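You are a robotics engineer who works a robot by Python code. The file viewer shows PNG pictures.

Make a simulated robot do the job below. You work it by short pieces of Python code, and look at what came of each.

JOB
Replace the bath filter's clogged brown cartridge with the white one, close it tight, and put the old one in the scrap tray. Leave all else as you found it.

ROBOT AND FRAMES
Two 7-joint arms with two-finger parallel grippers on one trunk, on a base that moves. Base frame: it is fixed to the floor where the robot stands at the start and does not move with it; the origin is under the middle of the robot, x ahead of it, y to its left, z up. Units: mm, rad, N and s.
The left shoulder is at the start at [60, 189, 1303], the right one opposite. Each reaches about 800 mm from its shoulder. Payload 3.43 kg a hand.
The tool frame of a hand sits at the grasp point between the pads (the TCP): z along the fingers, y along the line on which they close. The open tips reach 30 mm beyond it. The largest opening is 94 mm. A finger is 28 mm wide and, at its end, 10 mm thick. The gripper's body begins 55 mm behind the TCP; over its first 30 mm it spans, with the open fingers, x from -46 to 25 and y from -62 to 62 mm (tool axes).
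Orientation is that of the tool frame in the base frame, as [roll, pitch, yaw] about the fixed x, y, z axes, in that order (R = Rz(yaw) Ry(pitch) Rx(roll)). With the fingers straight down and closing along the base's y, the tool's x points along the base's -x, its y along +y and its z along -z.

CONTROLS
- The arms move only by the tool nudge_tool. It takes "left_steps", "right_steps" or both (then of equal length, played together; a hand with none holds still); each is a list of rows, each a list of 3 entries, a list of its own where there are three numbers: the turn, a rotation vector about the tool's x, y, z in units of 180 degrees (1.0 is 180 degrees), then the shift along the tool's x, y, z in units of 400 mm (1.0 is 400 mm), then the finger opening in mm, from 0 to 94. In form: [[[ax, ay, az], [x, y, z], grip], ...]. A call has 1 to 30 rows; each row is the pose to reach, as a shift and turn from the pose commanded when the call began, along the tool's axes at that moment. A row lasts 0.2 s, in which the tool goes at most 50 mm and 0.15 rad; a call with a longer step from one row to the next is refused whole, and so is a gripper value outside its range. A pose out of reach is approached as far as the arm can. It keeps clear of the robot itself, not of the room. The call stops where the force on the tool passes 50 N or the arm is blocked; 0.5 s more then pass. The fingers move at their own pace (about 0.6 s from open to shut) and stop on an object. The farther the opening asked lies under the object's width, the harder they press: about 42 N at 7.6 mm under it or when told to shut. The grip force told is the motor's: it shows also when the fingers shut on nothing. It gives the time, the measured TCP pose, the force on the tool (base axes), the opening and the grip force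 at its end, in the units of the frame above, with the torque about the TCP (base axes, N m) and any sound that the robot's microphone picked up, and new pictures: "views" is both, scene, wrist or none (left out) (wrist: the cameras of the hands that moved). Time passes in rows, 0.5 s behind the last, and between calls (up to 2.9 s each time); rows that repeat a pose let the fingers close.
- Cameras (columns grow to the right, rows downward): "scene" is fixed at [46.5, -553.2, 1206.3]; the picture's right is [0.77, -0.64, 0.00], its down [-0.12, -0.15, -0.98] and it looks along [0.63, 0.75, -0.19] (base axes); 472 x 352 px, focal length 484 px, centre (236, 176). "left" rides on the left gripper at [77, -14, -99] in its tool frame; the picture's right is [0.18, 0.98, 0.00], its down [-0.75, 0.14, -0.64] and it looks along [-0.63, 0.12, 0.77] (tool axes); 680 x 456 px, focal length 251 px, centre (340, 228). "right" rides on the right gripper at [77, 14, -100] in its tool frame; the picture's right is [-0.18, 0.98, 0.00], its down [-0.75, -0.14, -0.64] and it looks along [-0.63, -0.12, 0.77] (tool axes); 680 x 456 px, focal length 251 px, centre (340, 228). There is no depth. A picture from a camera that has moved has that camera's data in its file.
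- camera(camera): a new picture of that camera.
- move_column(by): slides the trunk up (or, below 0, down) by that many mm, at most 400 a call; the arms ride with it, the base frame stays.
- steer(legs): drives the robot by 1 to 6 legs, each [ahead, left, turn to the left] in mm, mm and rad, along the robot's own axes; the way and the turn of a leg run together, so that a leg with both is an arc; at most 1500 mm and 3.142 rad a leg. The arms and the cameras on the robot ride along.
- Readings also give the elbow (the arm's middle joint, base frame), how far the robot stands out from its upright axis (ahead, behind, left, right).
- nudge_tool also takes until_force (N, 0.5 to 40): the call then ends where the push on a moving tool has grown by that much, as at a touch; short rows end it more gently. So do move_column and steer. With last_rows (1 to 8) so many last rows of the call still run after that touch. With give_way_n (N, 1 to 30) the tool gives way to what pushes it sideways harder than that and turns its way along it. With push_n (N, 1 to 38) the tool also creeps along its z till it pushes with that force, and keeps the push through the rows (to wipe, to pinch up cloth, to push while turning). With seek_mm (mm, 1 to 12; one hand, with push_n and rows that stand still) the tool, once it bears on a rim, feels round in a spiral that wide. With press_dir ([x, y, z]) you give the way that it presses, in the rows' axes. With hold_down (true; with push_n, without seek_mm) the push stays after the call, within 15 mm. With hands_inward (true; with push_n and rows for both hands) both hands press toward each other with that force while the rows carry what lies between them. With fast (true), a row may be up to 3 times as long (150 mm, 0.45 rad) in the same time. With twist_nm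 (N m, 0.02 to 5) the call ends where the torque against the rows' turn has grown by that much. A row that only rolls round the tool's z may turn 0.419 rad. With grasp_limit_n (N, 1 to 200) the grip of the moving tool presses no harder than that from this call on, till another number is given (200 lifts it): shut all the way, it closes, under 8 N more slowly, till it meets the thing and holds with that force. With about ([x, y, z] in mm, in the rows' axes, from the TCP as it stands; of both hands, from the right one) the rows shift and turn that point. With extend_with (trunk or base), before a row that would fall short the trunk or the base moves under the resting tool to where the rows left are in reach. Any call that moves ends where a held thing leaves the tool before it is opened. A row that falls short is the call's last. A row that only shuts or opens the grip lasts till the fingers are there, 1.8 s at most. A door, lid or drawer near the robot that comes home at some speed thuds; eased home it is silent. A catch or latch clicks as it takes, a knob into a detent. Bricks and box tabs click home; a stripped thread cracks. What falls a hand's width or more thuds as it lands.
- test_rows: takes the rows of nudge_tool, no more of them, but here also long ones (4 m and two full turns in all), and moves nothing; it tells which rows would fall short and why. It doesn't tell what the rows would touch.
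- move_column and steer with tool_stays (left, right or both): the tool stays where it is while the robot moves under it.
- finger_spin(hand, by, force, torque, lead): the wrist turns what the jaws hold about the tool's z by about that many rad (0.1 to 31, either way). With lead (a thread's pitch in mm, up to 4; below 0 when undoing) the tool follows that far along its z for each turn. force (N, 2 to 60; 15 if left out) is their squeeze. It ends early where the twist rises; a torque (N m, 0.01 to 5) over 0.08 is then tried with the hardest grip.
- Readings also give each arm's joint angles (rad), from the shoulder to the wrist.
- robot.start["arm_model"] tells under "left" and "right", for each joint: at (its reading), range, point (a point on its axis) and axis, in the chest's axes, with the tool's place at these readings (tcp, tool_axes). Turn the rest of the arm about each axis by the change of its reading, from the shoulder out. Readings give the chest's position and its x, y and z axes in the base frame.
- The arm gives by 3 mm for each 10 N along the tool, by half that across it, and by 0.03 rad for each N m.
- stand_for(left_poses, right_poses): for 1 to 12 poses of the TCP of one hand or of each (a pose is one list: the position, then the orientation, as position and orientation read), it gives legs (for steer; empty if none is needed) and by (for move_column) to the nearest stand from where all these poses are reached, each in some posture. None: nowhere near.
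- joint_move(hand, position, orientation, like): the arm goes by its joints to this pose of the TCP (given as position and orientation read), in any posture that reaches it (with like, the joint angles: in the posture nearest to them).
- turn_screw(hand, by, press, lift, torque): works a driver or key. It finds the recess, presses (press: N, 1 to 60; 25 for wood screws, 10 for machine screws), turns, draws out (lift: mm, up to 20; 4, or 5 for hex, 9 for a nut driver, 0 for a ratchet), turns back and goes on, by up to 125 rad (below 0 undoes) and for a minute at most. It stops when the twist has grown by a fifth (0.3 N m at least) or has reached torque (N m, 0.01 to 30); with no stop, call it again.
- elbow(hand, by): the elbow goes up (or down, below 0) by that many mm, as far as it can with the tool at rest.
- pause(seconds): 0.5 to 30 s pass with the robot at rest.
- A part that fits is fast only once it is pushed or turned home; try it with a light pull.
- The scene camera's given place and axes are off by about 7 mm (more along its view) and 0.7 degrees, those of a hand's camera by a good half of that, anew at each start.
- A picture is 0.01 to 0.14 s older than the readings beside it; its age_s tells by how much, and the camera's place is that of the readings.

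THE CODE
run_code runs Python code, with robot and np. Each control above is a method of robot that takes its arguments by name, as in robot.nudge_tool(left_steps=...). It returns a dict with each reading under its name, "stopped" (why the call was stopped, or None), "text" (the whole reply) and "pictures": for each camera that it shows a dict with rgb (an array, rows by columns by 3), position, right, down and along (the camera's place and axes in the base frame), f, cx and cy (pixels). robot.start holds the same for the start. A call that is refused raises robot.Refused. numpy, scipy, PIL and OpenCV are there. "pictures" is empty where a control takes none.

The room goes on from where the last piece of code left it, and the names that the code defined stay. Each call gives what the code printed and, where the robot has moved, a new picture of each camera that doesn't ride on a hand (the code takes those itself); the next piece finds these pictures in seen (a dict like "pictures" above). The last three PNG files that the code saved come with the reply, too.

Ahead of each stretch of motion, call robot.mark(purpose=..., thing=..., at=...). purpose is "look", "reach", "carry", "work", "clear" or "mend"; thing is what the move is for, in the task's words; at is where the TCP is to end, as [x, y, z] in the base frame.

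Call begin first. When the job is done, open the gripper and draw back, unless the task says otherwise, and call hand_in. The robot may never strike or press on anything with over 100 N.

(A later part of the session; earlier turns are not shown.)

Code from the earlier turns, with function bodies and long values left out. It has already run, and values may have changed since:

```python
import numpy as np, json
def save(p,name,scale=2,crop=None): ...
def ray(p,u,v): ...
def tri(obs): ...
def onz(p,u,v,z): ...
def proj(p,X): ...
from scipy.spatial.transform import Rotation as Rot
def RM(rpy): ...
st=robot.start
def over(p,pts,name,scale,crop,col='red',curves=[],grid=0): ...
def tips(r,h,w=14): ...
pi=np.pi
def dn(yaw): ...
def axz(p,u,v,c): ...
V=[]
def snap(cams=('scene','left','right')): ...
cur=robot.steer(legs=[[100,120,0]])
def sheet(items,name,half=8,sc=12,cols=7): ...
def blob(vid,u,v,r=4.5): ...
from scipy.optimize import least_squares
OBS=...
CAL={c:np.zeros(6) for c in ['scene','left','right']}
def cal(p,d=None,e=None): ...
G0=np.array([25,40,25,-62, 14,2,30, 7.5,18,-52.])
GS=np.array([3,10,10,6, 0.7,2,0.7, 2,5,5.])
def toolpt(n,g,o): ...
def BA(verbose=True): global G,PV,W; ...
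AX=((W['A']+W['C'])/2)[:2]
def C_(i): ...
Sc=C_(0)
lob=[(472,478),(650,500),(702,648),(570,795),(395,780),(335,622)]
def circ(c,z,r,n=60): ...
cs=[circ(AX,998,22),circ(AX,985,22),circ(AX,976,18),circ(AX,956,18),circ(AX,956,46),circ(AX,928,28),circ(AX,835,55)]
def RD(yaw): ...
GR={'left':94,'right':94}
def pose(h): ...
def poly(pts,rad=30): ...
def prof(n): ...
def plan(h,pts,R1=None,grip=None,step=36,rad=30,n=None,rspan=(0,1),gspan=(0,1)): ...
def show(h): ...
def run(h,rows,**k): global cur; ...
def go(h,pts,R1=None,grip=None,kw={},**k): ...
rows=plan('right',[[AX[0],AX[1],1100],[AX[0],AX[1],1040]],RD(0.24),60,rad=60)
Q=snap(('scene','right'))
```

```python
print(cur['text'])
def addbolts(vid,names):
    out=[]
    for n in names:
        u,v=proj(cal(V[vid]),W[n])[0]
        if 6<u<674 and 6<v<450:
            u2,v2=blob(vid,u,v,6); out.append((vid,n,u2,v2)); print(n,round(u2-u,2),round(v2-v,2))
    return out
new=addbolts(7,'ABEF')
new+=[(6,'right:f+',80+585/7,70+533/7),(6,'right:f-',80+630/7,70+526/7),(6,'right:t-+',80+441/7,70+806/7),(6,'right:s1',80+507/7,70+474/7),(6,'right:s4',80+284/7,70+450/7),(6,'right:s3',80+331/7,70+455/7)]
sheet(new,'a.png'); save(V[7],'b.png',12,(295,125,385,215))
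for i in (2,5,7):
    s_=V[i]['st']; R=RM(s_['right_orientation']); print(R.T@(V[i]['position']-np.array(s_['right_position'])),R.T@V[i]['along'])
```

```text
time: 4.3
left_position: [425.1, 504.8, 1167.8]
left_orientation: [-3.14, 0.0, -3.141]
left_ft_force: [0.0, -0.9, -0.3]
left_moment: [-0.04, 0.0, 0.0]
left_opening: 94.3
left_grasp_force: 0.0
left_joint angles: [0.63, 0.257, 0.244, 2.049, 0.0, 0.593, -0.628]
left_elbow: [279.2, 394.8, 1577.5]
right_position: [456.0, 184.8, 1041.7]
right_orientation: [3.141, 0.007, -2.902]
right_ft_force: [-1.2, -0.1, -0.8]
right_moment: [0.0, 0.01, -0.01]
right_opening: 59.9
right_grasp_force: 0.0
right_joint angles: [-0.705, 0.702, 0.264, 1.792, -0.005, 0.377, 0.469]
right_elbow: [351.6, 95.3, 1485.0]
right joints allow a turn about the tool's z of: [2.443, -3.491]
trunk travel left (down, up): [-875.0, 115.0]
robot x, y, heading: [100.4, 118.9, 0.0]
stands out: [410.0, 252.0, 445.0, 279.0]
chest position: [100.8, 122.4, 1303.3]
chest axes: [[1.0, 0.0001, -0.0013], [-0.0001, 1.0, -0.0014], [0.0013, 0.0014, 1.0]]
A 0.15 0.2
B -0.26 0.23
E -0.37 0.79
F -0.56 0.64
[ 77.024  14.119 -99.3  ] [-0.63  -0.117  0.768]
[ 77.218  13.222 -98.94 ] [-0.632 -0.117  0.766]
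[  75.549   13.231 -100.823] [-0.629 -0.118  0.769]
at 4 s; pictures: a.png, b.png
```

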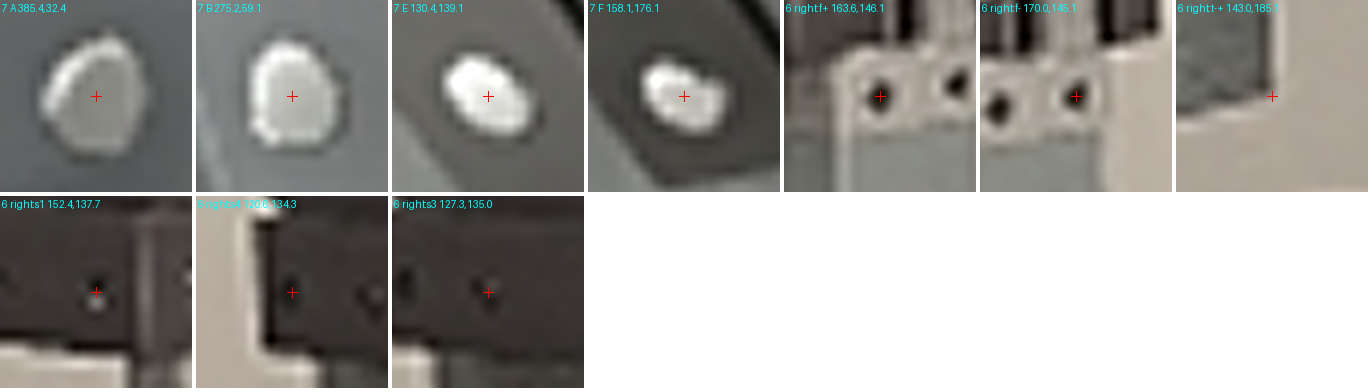

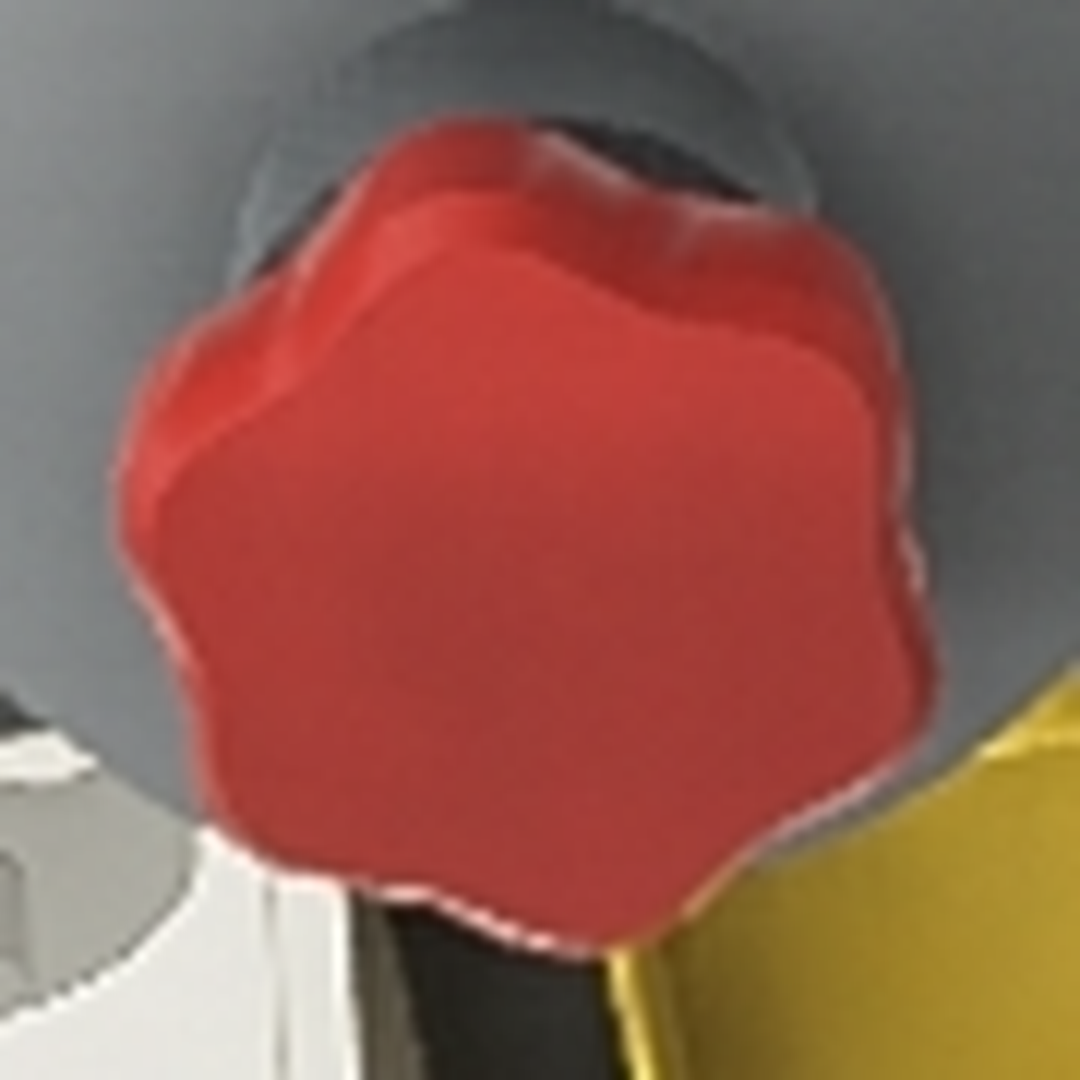

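```python
CT={}
for h,i in (('left',1),('right',2)):
    R=RM(st[h+'_orientation']); p=V[i]; CT[h]=(R.T@(p['position']-np.array(st[h+'_position'])),R.T@np.c_[p['right'],p['down'],p['along']])
def campose(p,h):
    R=np.c_[p['right'],p['down'],p['along']]@CT[h][1].T; R=Rot.from_matrix(R).as_matrix(); return p['position']-R@CT[h][0],R
def fixst(s,p,h):
    x,R=campose(p,h); s[h+'_position']=list(x); s[h+'_orientation']=list(Rot.from_matrix(R).as_euler('xyz'))
for i in (4,5,7): fixst(V[i]['st'],V[i],V[i]['cam']); print(i,np.round(V[i]['st'][V[i]['cam']+'_position'],1))
def snap(cams=('scene','left','right')):
    out={}
    for c in sorted(cams,key=lambda c:c!='scene'):
        r=robot.camera(camera=c); p=dict(r['pictures'][c]); p['cam']=c; p['st']=cur; p['id']=len(V); V.append(p); out[c]=p
        if c!='scene': fixst(cur,p,c); x,R=pose(c); print('  rest',c,x.round(1),Rot.from_matrix(R@RD(0).T).as_euler('xyz').round(4))
    print('views',{c:out[c]['id'] for c in out})
    return out
Q=snap(('right',))
OBS+=new
lob=[(480,247),(845,375),(912,715),(600,948),(235,835),(160,505)]
c7=np.mean([onz(cal(V[7]),295+u/12,125+v/12,997) for u,v in lob],0); print(c7)
u,v=proj(cal(V[7]),c7)[0]
OBS+=[(7,'Xk',u,v),(0,'Xk',90+482/8,180+135/8)]
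BA(); AX=((W['A']+W['C'])/2)[:2]
for u,v in lob:
    x=onz(C_(7),295+u/12,125+v/12,W['Xk'][2]); d=x[:2]-W['Xk'][:2]; print(x,np.hypot(*d).round(1),np.degrees(np.arctan2(d[1],d[0])).round(1))
```

```text
4 [ 425.   505.2 1168.5]
5 [ 388.2  125.6 1190.4]
7 [ 457.5  184.1 1043.2]
  rest right [ 457.5  184.1 1043.2] [ 0.001 -0.006  0.237]
views {'right': 8}
[459.217 187.083 997.   ]
cost 32.91831626109377 120
{'scene': array([ 0.549,  6.257, 11.109, -0.004, -0.009,  0.003]), 'left': array([ 2.569, -4.69 ,  5.233, -0.006,  0.005,  0.008]), 'right': array([ 2.265,  0.906,  1.81 , -0.002,  0.003,  0.011])}
[ 24.602  39.417  21.642 -64.782  13.838   0.928  29.511   7.611  16.416 -49.763]
A [392.6 236.  792.3] [0.6 0.5 1.2]
B [422.9 112.5 792.3] [0.6 0.5 1.2]
C [526.5 137.6 792.4] [0.8 0.6 1.2]
D [496.3 261.1 792.3] [0.7 0.5 1.2]
E [ 527.5 -103.7  786.8] [1.1 1.1 1.8]
F [585.2 -89.  786.8] [1.3 1.  1.8]
W [554.2 516.5 881.7] [0.9 0.7 1.3]
Xk [459.5 186.9 997.3] [0.6 0.4 1.1]
axis [459.6 186.8 792.3]
[((1, 't--'), array([-0. , -2.1]))]
[439.2 183.1 997.3] 20.6 -169.3
[445.  201.8 997.3] 20.7 134.2
[464.4 207.7 997.3] 21.4 76.6
[480.5 191.5 997.3] 21.5 12.3
[473.6 170.5 997.3] 21.7 -49.3
[453.6 167.  997.3] 20.8 -106.4
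at 4 s; pictures: none, as the robot has not moved
```

```python
robot.mark(purpose='reach',thing="bath filter's red knob",at=[459.6,186.8,1010])
rows=plan('right',[[AX[0],AX[1],1028],[AX[0],AX[1],1010]],RD(0.23),60,n=4,rad=10)
rows+=[[rows[-1][0],rows[-1][1],0.0]]
run('right',rows,grasp_limit_n=42)
Q=snap(('scene','right'))
save(Q['right'],'a.png',4,(170,40,510,300)); save(Q['scene'],'b.png',8,(90,130,220,250))
```

```text
right t 6.3 [ 458.1  187.9 1008.1] rpy [-0.003 -0.003  0.236] F [-0.4, 1.9, -0.4] M [0.03, 0.01, -0.01] open 43.2 gf 41.8 stopped None
   ["right joints allow a turn about the tool's z of: [2.443, -3.491]"]
  rest right [ 457.2  186.6 1008.7] [-0.003 -0.003  0.232]
views {'scene': 9, 'right': 10}
at 6 s; pictures: scene, a.png, b.png
```

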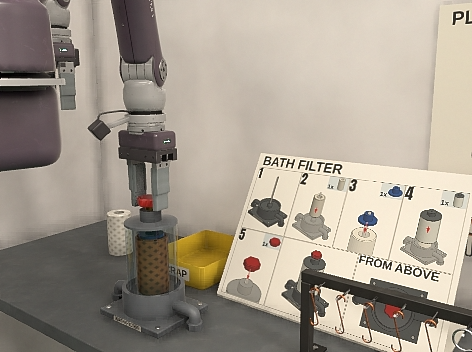

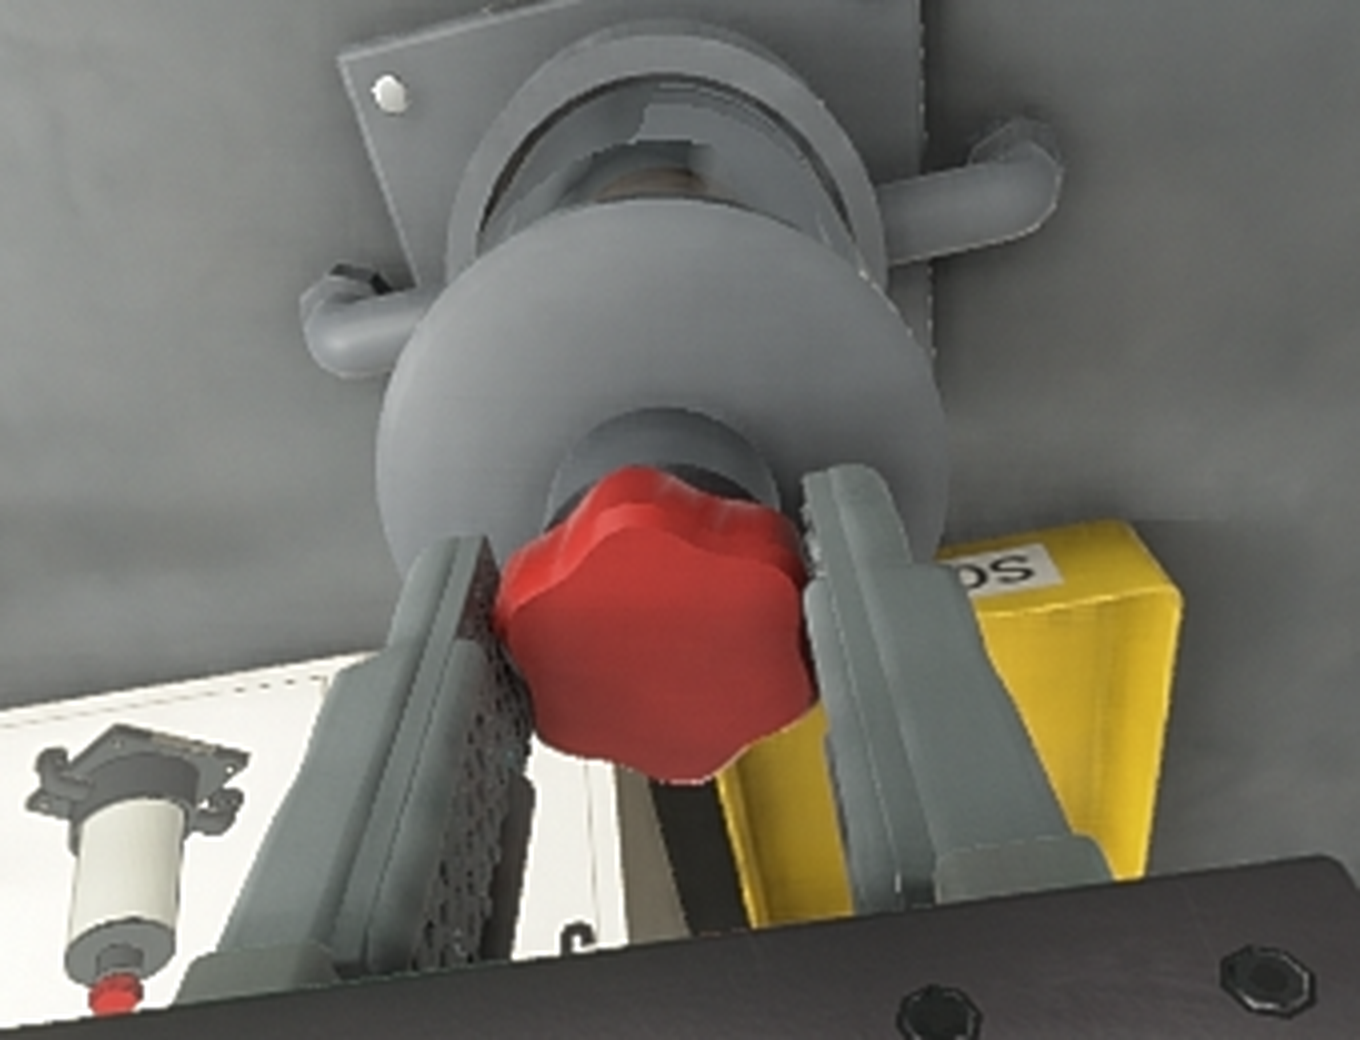

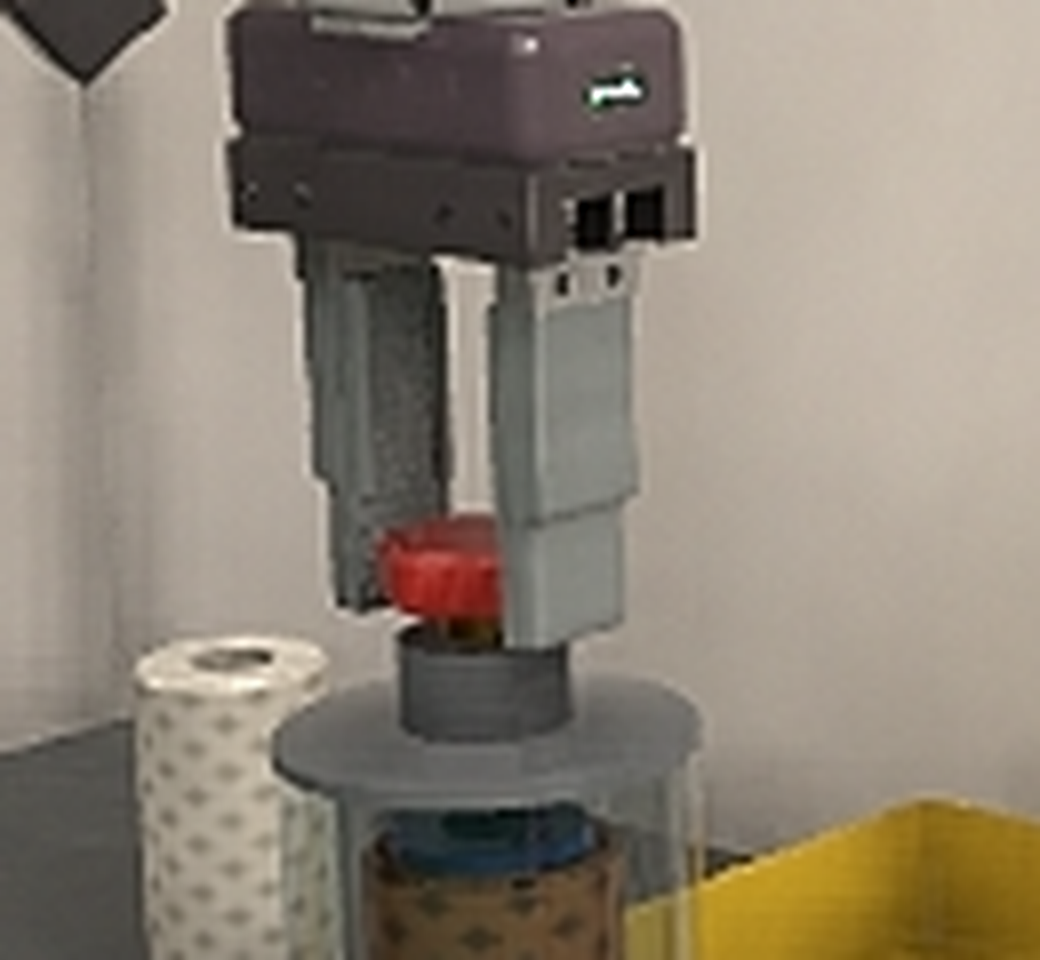

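```python
import re, ast
def raw(s,h):
    g=lambda k:np.array(ast.literal_eval(re.search(r'^'+h+'_'+k+r': (.*)$',s['text'],re.M).group(1)),float)
    return g('position'),RM(g('orientation'))
# camera-in-tool: mean over all states
for h in ('left','right'):
    ps=[];Rs=[];sn=set()
    for p in V:
        if p['cam']==h and id(p['st']) not in sn:
            sn.add(id(p['st'])); x,R=raw(p['st'],h); ps.append(R.T@(p['position']-x)); Rs.append(R.T@np.c_[p['right'],p['down'],p['along']])
    print(h,np.round(ps,1)); 
    CT[h]=(np.array([77,-14,-99.3]) if h=='left' else np.array([77,14,-99.7]),Rot.from_matrix(np.array(Rs)).mean().as_matrix())
def fixst(s,p,h):
    x,R=campose(p,h); x2,R2=raw(s,h); s[h+'_position']=list((x+x2)/2); s[h+'_orientation']=list(Rot.from_matrix(np.array([R,R2])).mean().as_euler('xyz'))
for p in V:
    if p['cam']!='scene': fixst(p['st'],p,p['cam'])
PV={}
def tpose(s,h,e=None):
    x=np.array(s[h+'_position']);R=RM(s[h+'_orientation'])
    if e is None: e=PV.get((id(s),h))
    if e is not None: x=x+e[:3];R=Rot.from_rotvec(e[3:]).as_matrix()@R
    return x,R
def mk(p,d=None,e=None):
    h=p['cam']
    if h=='scene': return cal(p,d)
    x,R=tpose(p['st'],h,e); q=dict(p); q['position']=x+R@CT[h][0]; q['right'],q['down'],q['along']=(R@CT[h][1]).T; return cal(q,d)
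def C_(i): return mk(V[i] if isinstance(i,int) else i)
def BA(verbose=True):
    global W,G,PV,AX
    names=sorted({o[1] for o in OBS if o[1][0].isupper()})
    key=lambda o:(id(V[o[0]]['st']),o[1].split(':')[0] if ':' in o[1] else V[o[0]]['cam'])
    ks=sorted({key(o) for o in OBS if key(o)[1]!='scene'})
    X0=[tri([(C_(v),u,w) for v,m,u,w in OBS if m==n])[0] for n in names]
    x0=np.r_[CAL['scene'],CAL['left'],CAL['right'],G,np.ravel(X0),np.zeros(6*len(ks))]
    def un(x): return {c:x[6*i:6*i+6] for i,c in enumerate(['scene','left','right'])},x[18:28],dict(zip(names,x[28:28+3*len(names)].reshape(-1,3))),dict(zip(ks,x[28+3*len(names):].reshape(-1,6)))
    def f(x):
        C,g,Wd,pv=un(x); cams={v:mk(V[v],C[V[v]['cam']],pv.get((id(V[v]['st']),V[v]['cam']))) for v in {o[0] for o in OBS}}; r=[]; tp={}
        for o in OBS:
            v,n,u,w=o; s=0.3
            if n in Wd: X=Wd[n]
            else:
                k=key(o);h=k[1];m=n.split(':')[-1]; s_=V[v]['st']
                if k not in tp: tp[k]=tpose(s_,h,pv[k])
                X=tp[k][0]+tp[k][1]@toolpt(m,g,s_[h+'_opening']); s=0.8 if m[0]=='t' else 0.35
            r+=list((proj(cams[v],X)[0]-[u,w])/s)
        r+=list(C['scene']/[4,4,7,.008,.008,.008])+list(C['left']/[2.3,2.3,4,.005,.005,.005])+list(C['right']/[2.3,2.3,4,.005,.005,.005])+list((g-G0)/GS)
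        for k in ks: r+=list(pv[k]/[.5,.5,.5,.0015,.0015,.0015])
        r+=[(Wd[k][2]-Wd['A'][2])/0.2 for k in 'BCD']+[(Wd['E'][2]-Wd['F'][2])/0.2]+list((Wd['A']+Wd['C']-Wd['B']-Wd['D'])[:2]/0.2)
        for n in names:
            if n[0]=='X': r+=list((Wd[n]-(Wd['A']+Wd['C'])/2)[:2]/0.3)
        return np.array(r)
    s=least_squares(f,x0,x_scale='jac',loss='soft_l1',f_scale=2,ftol=1e-4); C,G,W,PV=un(s.x); CAL.update(C); AX=((W['A']+W['C'])/2)[:2]
    sd=np.sqrt(np.diag(np.linalg.inv(s.jac.T@s.jac))); _,_,Ws,_=un(sd)
    if verbose:
        print('cost',s.cost,len(s.fun)-len(x0)); print(C); print(G)
        for n in names: print(n,W[n].round(1),Ws[n].round(1))
        print('axis',AX.round(1))
        print([(o[:2],s.fun[2*i:2*i+2].round(1)) for i,o in enumerate(OBS) if np.abs(s.fun[2*i:2*i+2]).max()>2])
OBS+=addbolts(10,'ABEF')+[(9,'right:f+',90+563/8,130+283/8),(9,'right:f-',90+614/8,130+274/8),(9,'right:s1',90+506/8,130+221/8),(9,'right:s2',90+444/8,130+213/8)]
BA()
print(tpose(cur,'right')[0], tpose(V[7]['st'],'right')[0])
```

```text
left [[  75.5  -16.   -98.6]
 [  75.9  -16.1 -100.3]]
right [[  77.    14.1  -99.3]
 [  77.2   13.2  -98.9]
 [  75.5   13.2 -100.8]
 [  78.1   13.3  -99.9]]
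A -0.52 -1.12
B -0.37 -1.23
E -0.15 -0.18
F -0.45 -0.5
cost 31.1625600545339 136
{'scene': array([-0.978,  4.817, 14.168, -0.007, -0.009,  0.006]), 'left': array([ 0.265, -3.876,  6.466, -0.002,  0.006,  0.008]), 'right': array([ 2.513,  0.961,  2.135, -0.   ,  0.002,  0.01 ])}
[ 24.421  39.377  21.621 -64.932  13.866   0.935  29.533   7.562  16.095 -49.323]
A [391.6 235.9 792.5] [0.6 0.4 1.2]
B [421.7 112.8 792.4] [0.6 0.5 1.2]
C [525.  137.9 792.6] [0.7 0.6 1.2]
D [495.  261.  792.5] [0.7 0.5 1.2]
E [ 526.9 -103.8  785.8] [1.  1.  1.6]
F [584.3 -89.  785.8] [1.2 1.  1.6]
W [552.8 515.6 881.6] [0.8 0.7 1.2]
Xk [458.3 187.1 996.9] [0.6 0.4 1. ]
axis [458.3 186.9]
[]
[ 457.611  187.19  1008.414] [ 456.776  184.281 1042.069]
at 6 s; pictures: none, as the robot has not moved
```

```python
robot.mark(purpose='work',thing="bath filter's red knob",at=[458.3,187,1009])
run('right',[[[0,0,-0.06/pi],[-0.3/400,0,0],0.0],[[0,0,-0.12/pi],[-0.5/400,0,0],0.0]])
Q=snap(('right',)); save(Q['right'],'a.png',4,(220,90,460,270))
```

```text
right t 7.0 [ 458.1  187.8 1008.1] rpy [-0.001  0.     0.348] F [-1.1, -1.1, 0.0] M [0.05, -0.03, -0.04] open 43.2 gf 42.3 stopped None
   ["right joints allow a turn about the tool's z of: [2.618, -3.316]"]
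  rest right [ 458.1  187.5 1008.1] [-0.001 -0.001  0.348]
views {'right': 11}
at 7 s; pictures: scene, a.png
```

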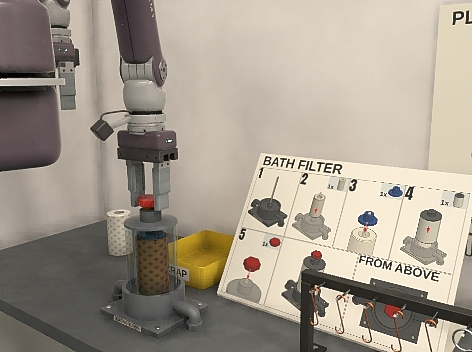

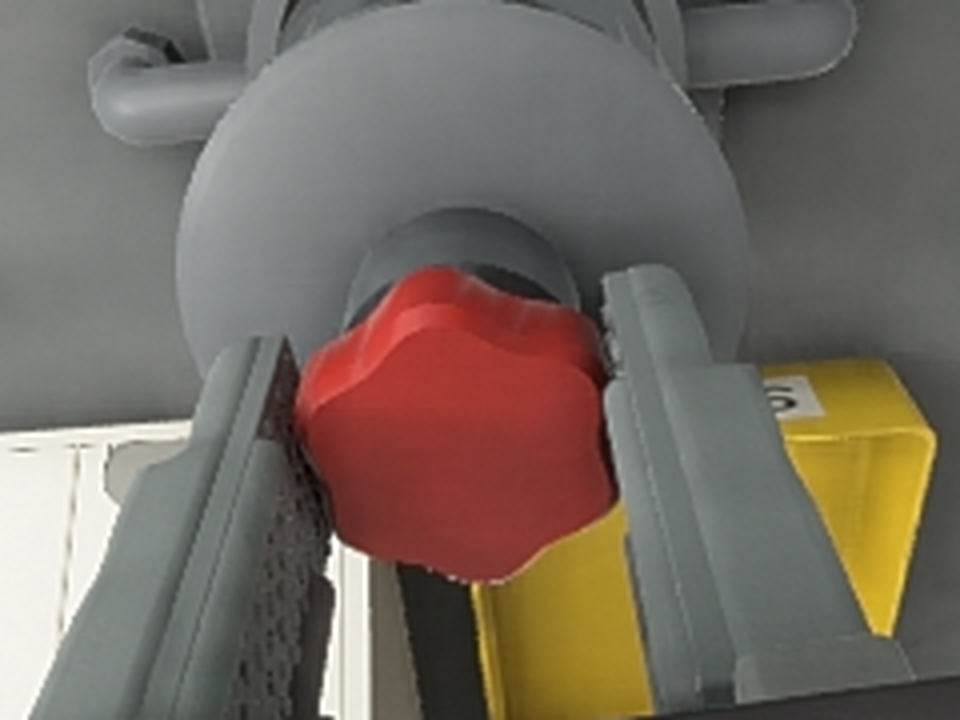

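```python
robot.mark(purpose='work',thing="bath filter's red knob",at=[458.3,187,1016])
cur=robot.finger_spin(hand='right',by=-31,force=20,lead=-1.5); show('right')
Q=snap(('scene','right')); save(Q['right'],'a.png',4,(220,90,460,270)); save(Q['scene'],'b.png',8,(90,130,220,250))
```

```text
right t 69.6 [ 458.5  187.6 1020.7] rpy [ 0.009 -0.004 -2.955] F [0.4, 0.9, -1.1] M [-0.04, 0.0, -0.01] open 43.2 gf 20.1 stopped it has come off its thread and is still held
   ['fingers rolled: -28.1', 'strokes: 10', 'stopped: it has come off its thread and is still held']
  rest right [ 458.6  187.4 1019.7] [ 0.007 -0.004 -2.954]
views {'scene': 12, 'right': 13}
at 70 s; pictures: scene, a.png, b.png
```

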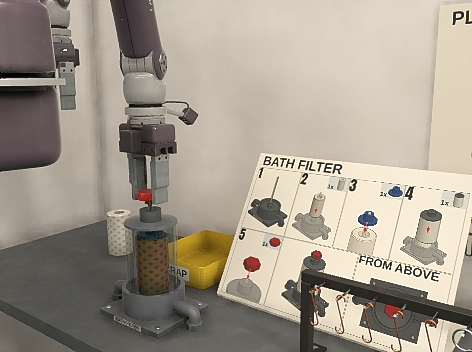

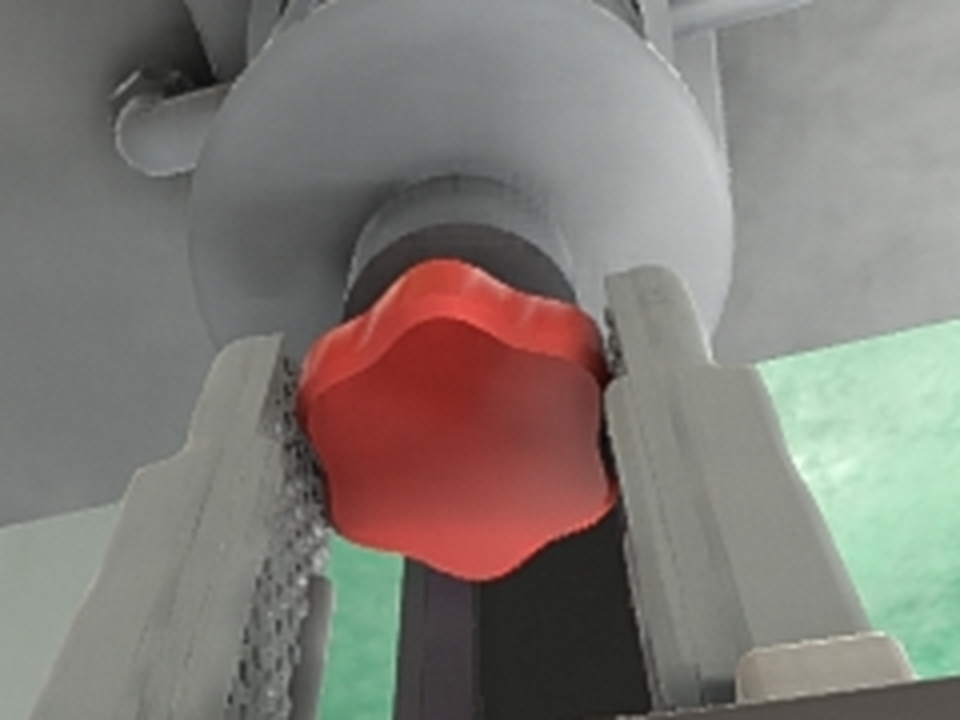

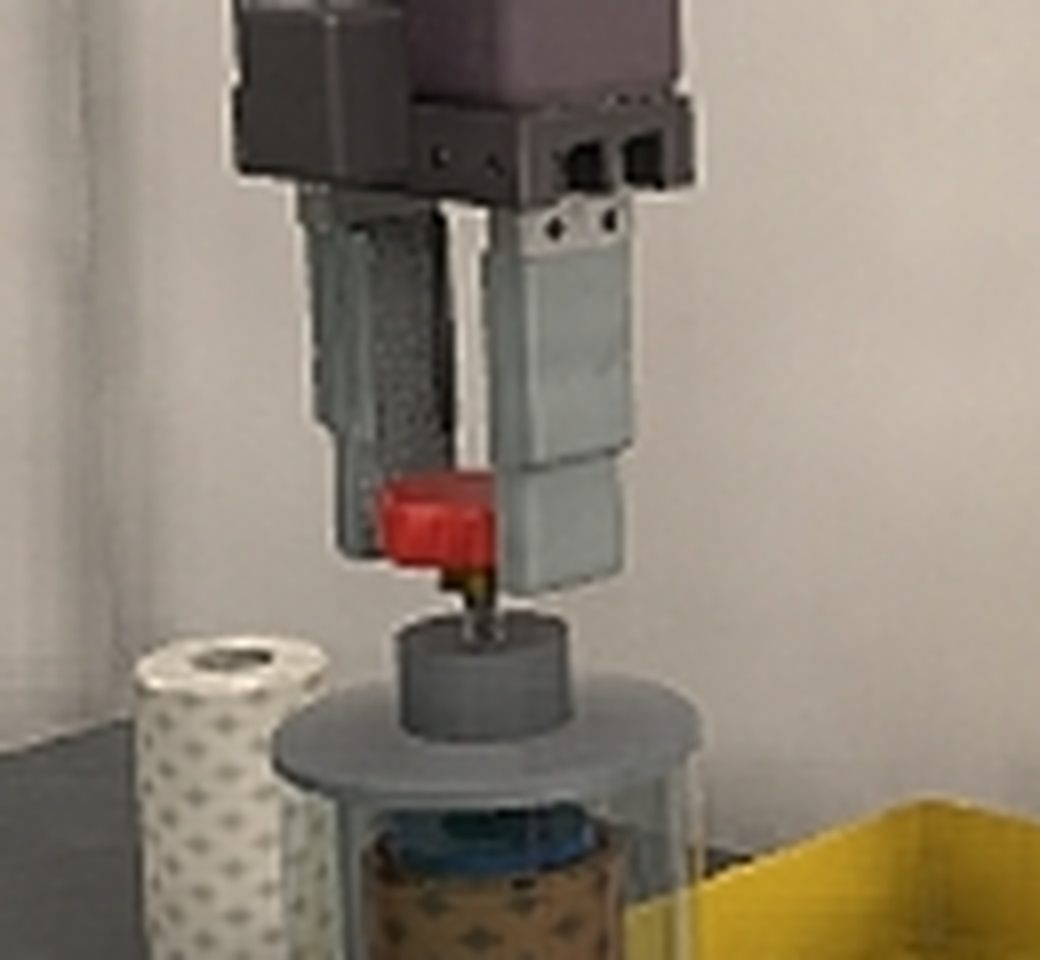

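```python
KNOB_OFF=pose('right'); KNOB_VIEW=13
new=addbolts(13,'CD'); sheet(new,'c.png')
rr=plan('right',[[458.6,187.4,1085],[460,-70,1085]],RD(3.329-0.8),0,n=13,rad=40,rspan=(0.08,0.95))
rl=plan('left',[[AX[0],AX[1],1110],[AX[0],AX[1],1035]],RD(0),56,n=13,rad=50)
rl=[[[0,0,0],[0,0,0],94.0]]*2+rl; rr=rr+[rr[-1]]*2
pl,Rl=pose('left');pr,Rr_=pose('right')
print([int(np.linalg.norm((pl+Rl@np.array(a[1])*400-pr-Rr_@np.array(b[1])*400)[:2])) for a,b in zip(rl,rr)])
print(np.round([pr+Rr_@np.array(b[1])*400 for b in rr[:4]],1))
print(robot.test_rows(left_steps=rl,right_steps=rr)['text'])
```

```text
C -0.08 -0.19
D 0.11 -0.32
[319, 319, 318, 321, 314, 307, 301, 294, 287, 281, 274, 262, 257, 256, 256]
[[ 458.6  187.4 1025.5]
 [ 458.6  187.4 1042.9]
 [ 458.6  180.9 1070.7]
 [ 458.8  156.3 1084.4]]
every row is in reach
at 70 s; pictures: scene, c.png
```

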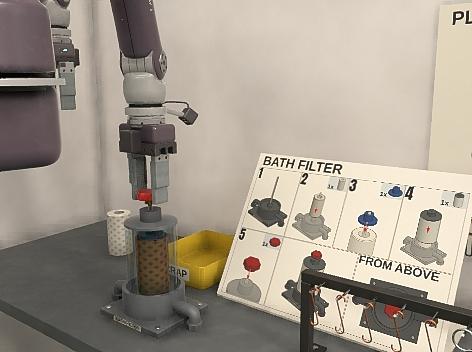

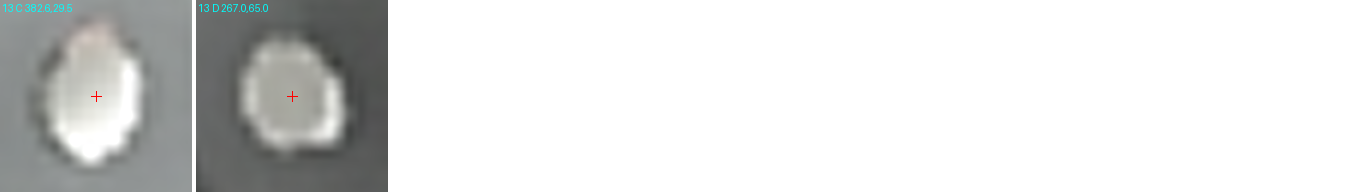

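```python
OBS+=new
def meas(h): return np.array(cur[h+'_position'],float),RM(cur[h+'_orientation'])
CMD={'right':pose('right'),'left':pose('left')}
print(CMD['left'][0])
def pose(h): return CMD[h]
def adv(h,rows):
    p,R=CMD[h]; CMD[h]=(p+R@np.array(rows[-1][1])*400,R@Rot.from_rotvec(np.array(rows[-1][0])*pi).as_matrix()); GR[h]=rows[-1][2]
def eul(R): return Rot.from_matrix(R@RD(0).T).as_euler('xyz').round(4)
def show(h):
    p,R=meas(h)
    print(h,'t',cur['time'],p,'rpy',eul(R),'cmd',CMD[h][0].round(1),'F',cur[h+'_ft_force'],'M',cur[h+'_moment'],'open',cur[h+'_opening'],'gf',cur[h+'_grasp_force'],'stopped',cur['stopped'])
    known=('time','left_','right_','trunk','robot x','stands','chest')
    ex=[l for l in cur['text'].split('\n') if not l.startswith(known) or 'mean' in l]
    if ex: print('  ',ex)
def run(h,rows,**k):
    global cur
    cur=robot.nudge_tool(**{h+'_steps':rows},**k); adv(h,rows)
    if cur['stopped']: CMD[h]=meas(h)
    show(h)
def run2(rl,rr,**k):
    global cur
    cur=robot.nudge_tool(left_steps=rl,right_steps=rr,**k); adv('left',rl); adv('right',rr)
    for h in ('left','right'):
        if cur['stopped']: CMD[h]=meas(h)
        show(h)
def snap(cams=('scene','left','right')):
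    out={}
    for c in sorted(cams,key=lambda c:c!='scene'):
        r=robot.camera(camera=c); p=dict(r['pictures'][c]); p['cam']=c; p['st']=cur; p['id']=len(V); V.append(p); out[c]=p
        if c!='scene': fixst(cur,p,c); x,R=meas(c); print('  rest',c,x.round(1),eul(R),'minus cmd',(x-CMD[c][0]).round(1))
    print('views',{c:out[c]['id'] for c in out})
    return out
robot.mark(purpose='reach',thing="bath filter's clear bowl (the right hand holds the knob aside)",at=[458.3,187,989.5])
run2(rl,rr)
Q=snap()
cs=[circ(AX,976.5,18.5),circ(AX,956.5,47)]
over(C_(Q['left']),[],'a.png',4,(170,0,510,260),curves=cs); save(Q['scene'],'b.png',8,(90,130,220,250)); save(Q['right'],'c.png',2)
```

```text
[ 425.1  504.7 1167.9]
left t 73.6 [ 456.9  184.2 1036.3] rpy [-0.002  0.     0.001] cmd [ 458.3  186.9 1035. ] F [0.4, 0.7, 0.2] M [-0.03, -0.02, -0.01] open 56.3 gf 0.1 stopped None
   ["left joints allow a turn about the tool's z of: [3.316, -2.618]", "right joints allow a turn about the tool's z of: [5.411, -0.349]"]
right t 73.6 [ 461.9  -70.4 1084.6] rpy [-0.006 -0.002  2.529] cmd [ 460.  -70. 1085.] F [0.6, -0.5, -0.4] M [-0.03, 0.0, -0.02] open 43.0 gf 40.2 stopped None
   ["left joints allow a turn about the tool's z of: [3.316, -2.618]", "right joints allow a turn about the tool's z of: [5.411, -0.349]"]
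  rest left [ 456.6  183.5 1037.2] [-0.002  0.001 -0.   ] minus cmd [-1.6 -3.4  2.2]
  rest right [ 461.4  -70.2 1084.4] [-0.005 -0.004  2.528] minus cmd [ 1.4 -0.2 -0.6]
views {'scene': 14, 'left': 15, 'right': 16}
at 74 s; pictures: scene, a.png, b.png, c.png
```

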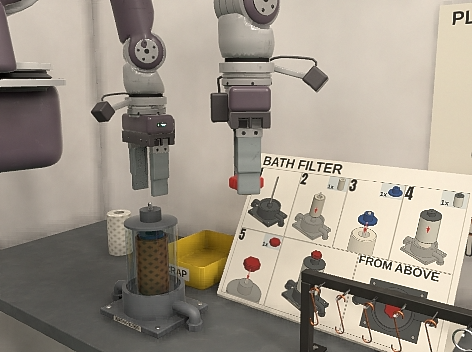

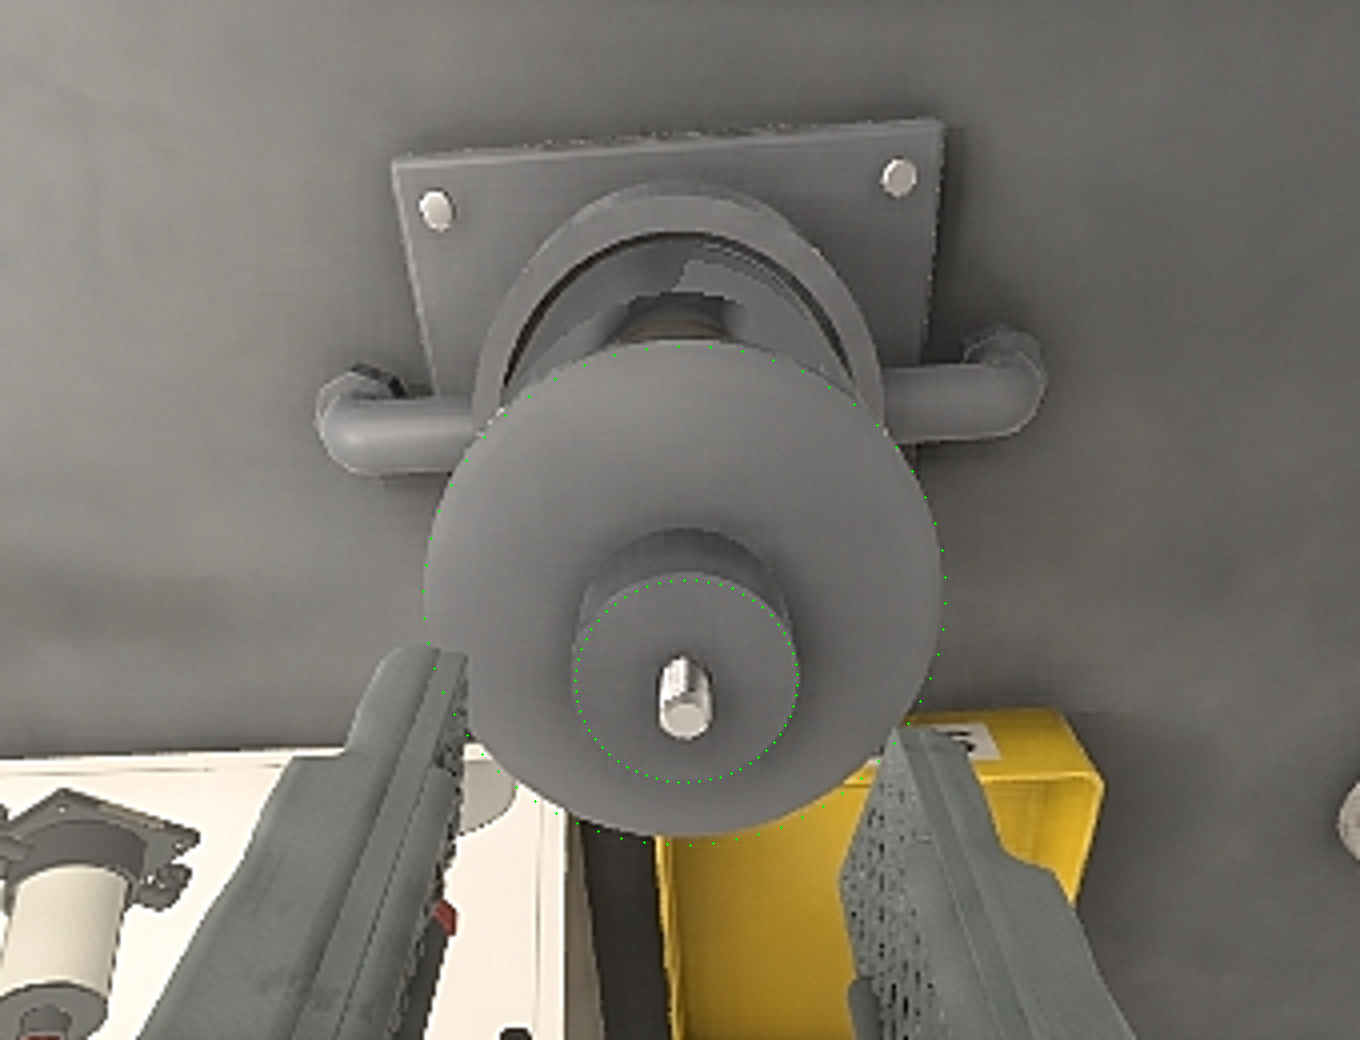

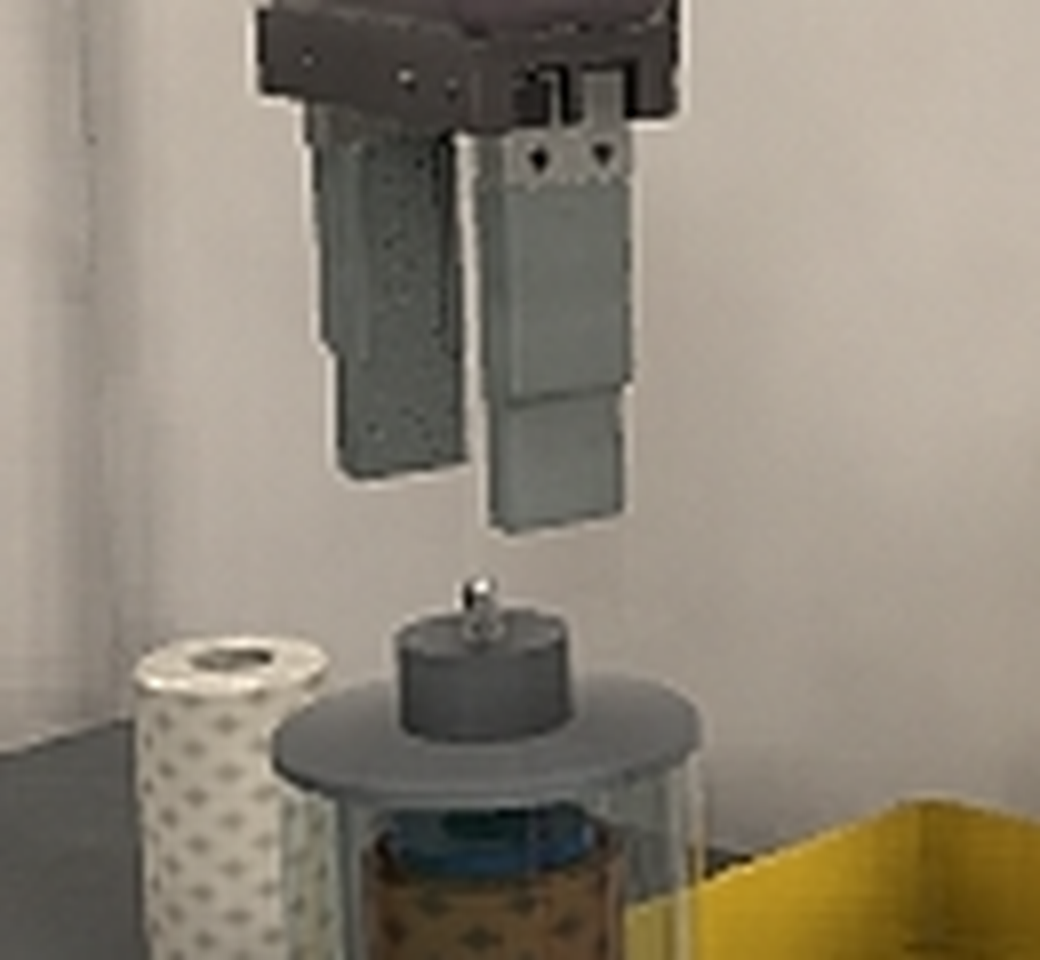

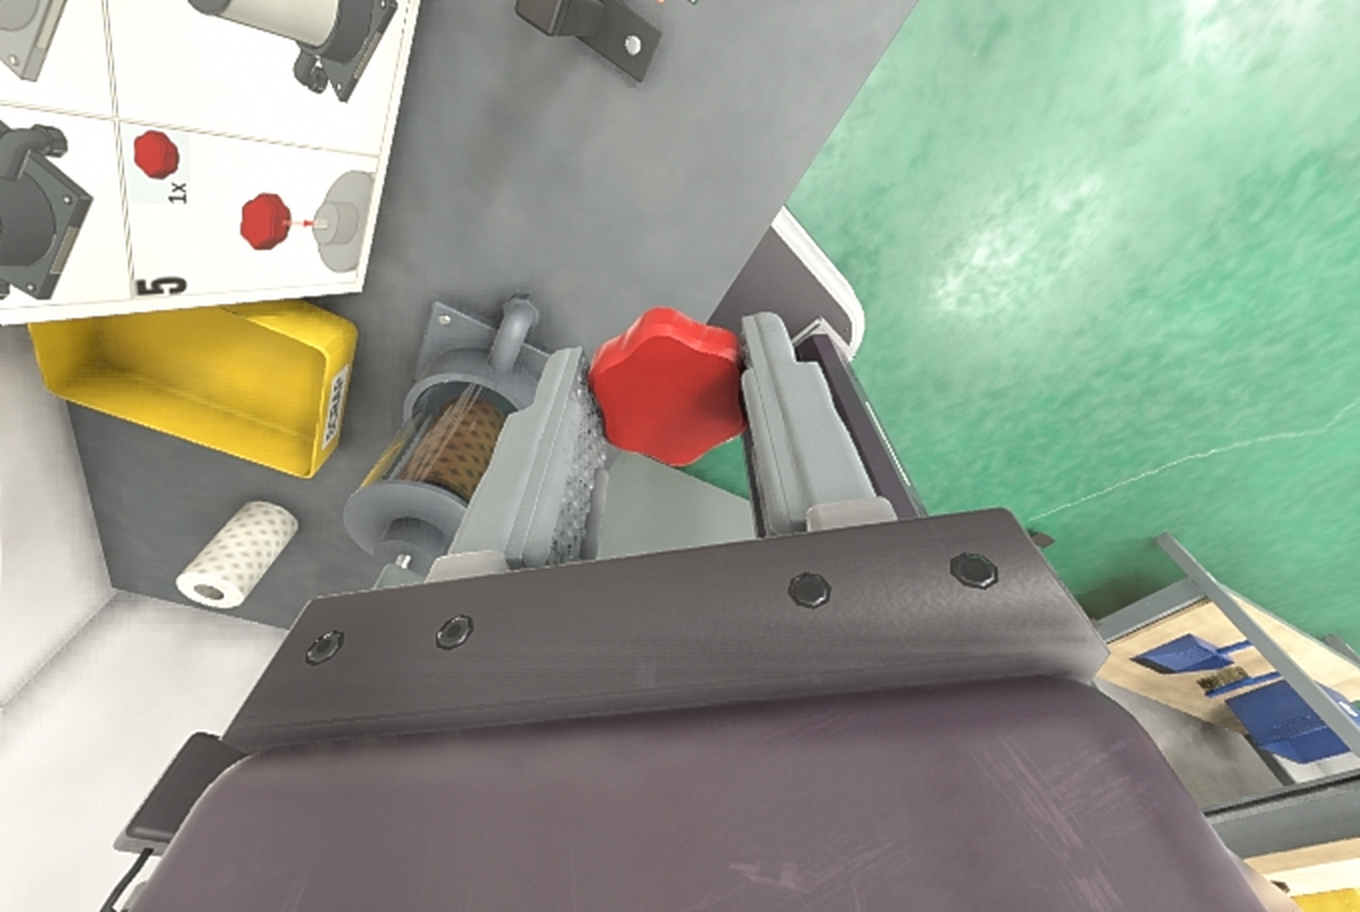

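```python
new=addbolts(15,'AB')+addbolts(16,'E')+[(16,'C',222.5,160),(16,'W',104,295.7),(15,'Xr',341.25,179.75),(14,'Xr',150,202.9),(14,'left:f+',90+540/8,130+159/8),(14,'left:f-',90+603/8,130+154/8),(14,'left:t-+',90+467/8,130+465/8)]
sheet(new,'a.png')
OBS+=new
BA()
print(tpose(cur,'left')[0],eul(tpose(cur,'left')[1]), tpose(V[13]['st'],'right')[0],eul(tpose(V[13]['st'],'right')[1]))
cs=[circ(AX,975.5,19),circ(AX,955.5,47)]
over(C_(15),[],'b.png',4,(170,0,510,260),curves=cs);over(C_(14),[],'c.png',8,(90,130,220,250),curves=cs)
```

```text
A -0.97 -0.79
B -1.65 -0.63
E -0.74 -0.23
cost 37.62818684972938 159
{'scene': array([-0.908,  4.85 , 14.558, -0.007, -0.009,  0.005]), 'left': array([ 0.229, -3.907,  6.682, -0.003,  0.006,  0.008]), 'right': array([ 2.444,  0.904,  2.344, -0.001,  0.003,  0.01 ])}
[ 24.342  39.343  21.602 -64.789  13.821   0.86   29.512   7.535  16.293 -49.203]
A [391.9 235.9 792.6] [0.3 0.3 1. ]
B [422.  112.8 792.5] [0.3 0.3 1. ]
C [525.1 137.9 792.7] [0.4 0.4 1. ]
D [495.  261.  792.7] [0.4 0.4 1. ]
E [ 527.6 -103.7  785.8] [0.5 0.6 1.2]
F [585.  -88.9 785.8] [0.7 0.6 1.2]
W [553.3 515.9 881.3] [0.7 0.7 1.1]
Xk [458.5 187.  996.9] [0.4 0.3 0.9]
Xr [458.4 186.9 986.5] [0.4 0.3 0.9]
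axis [458.5 186.9]
[((1, 't--'), array([-0.1, -2. ]))]
[ 456.753  183.774 1036.75 ] [-0.001  0.001 -0.   ] [ 458.634  187.536 1019.686] [ 0.007 -0.004 -2.954]
at 74 s; pictures: a.png, b.png, c.png
```

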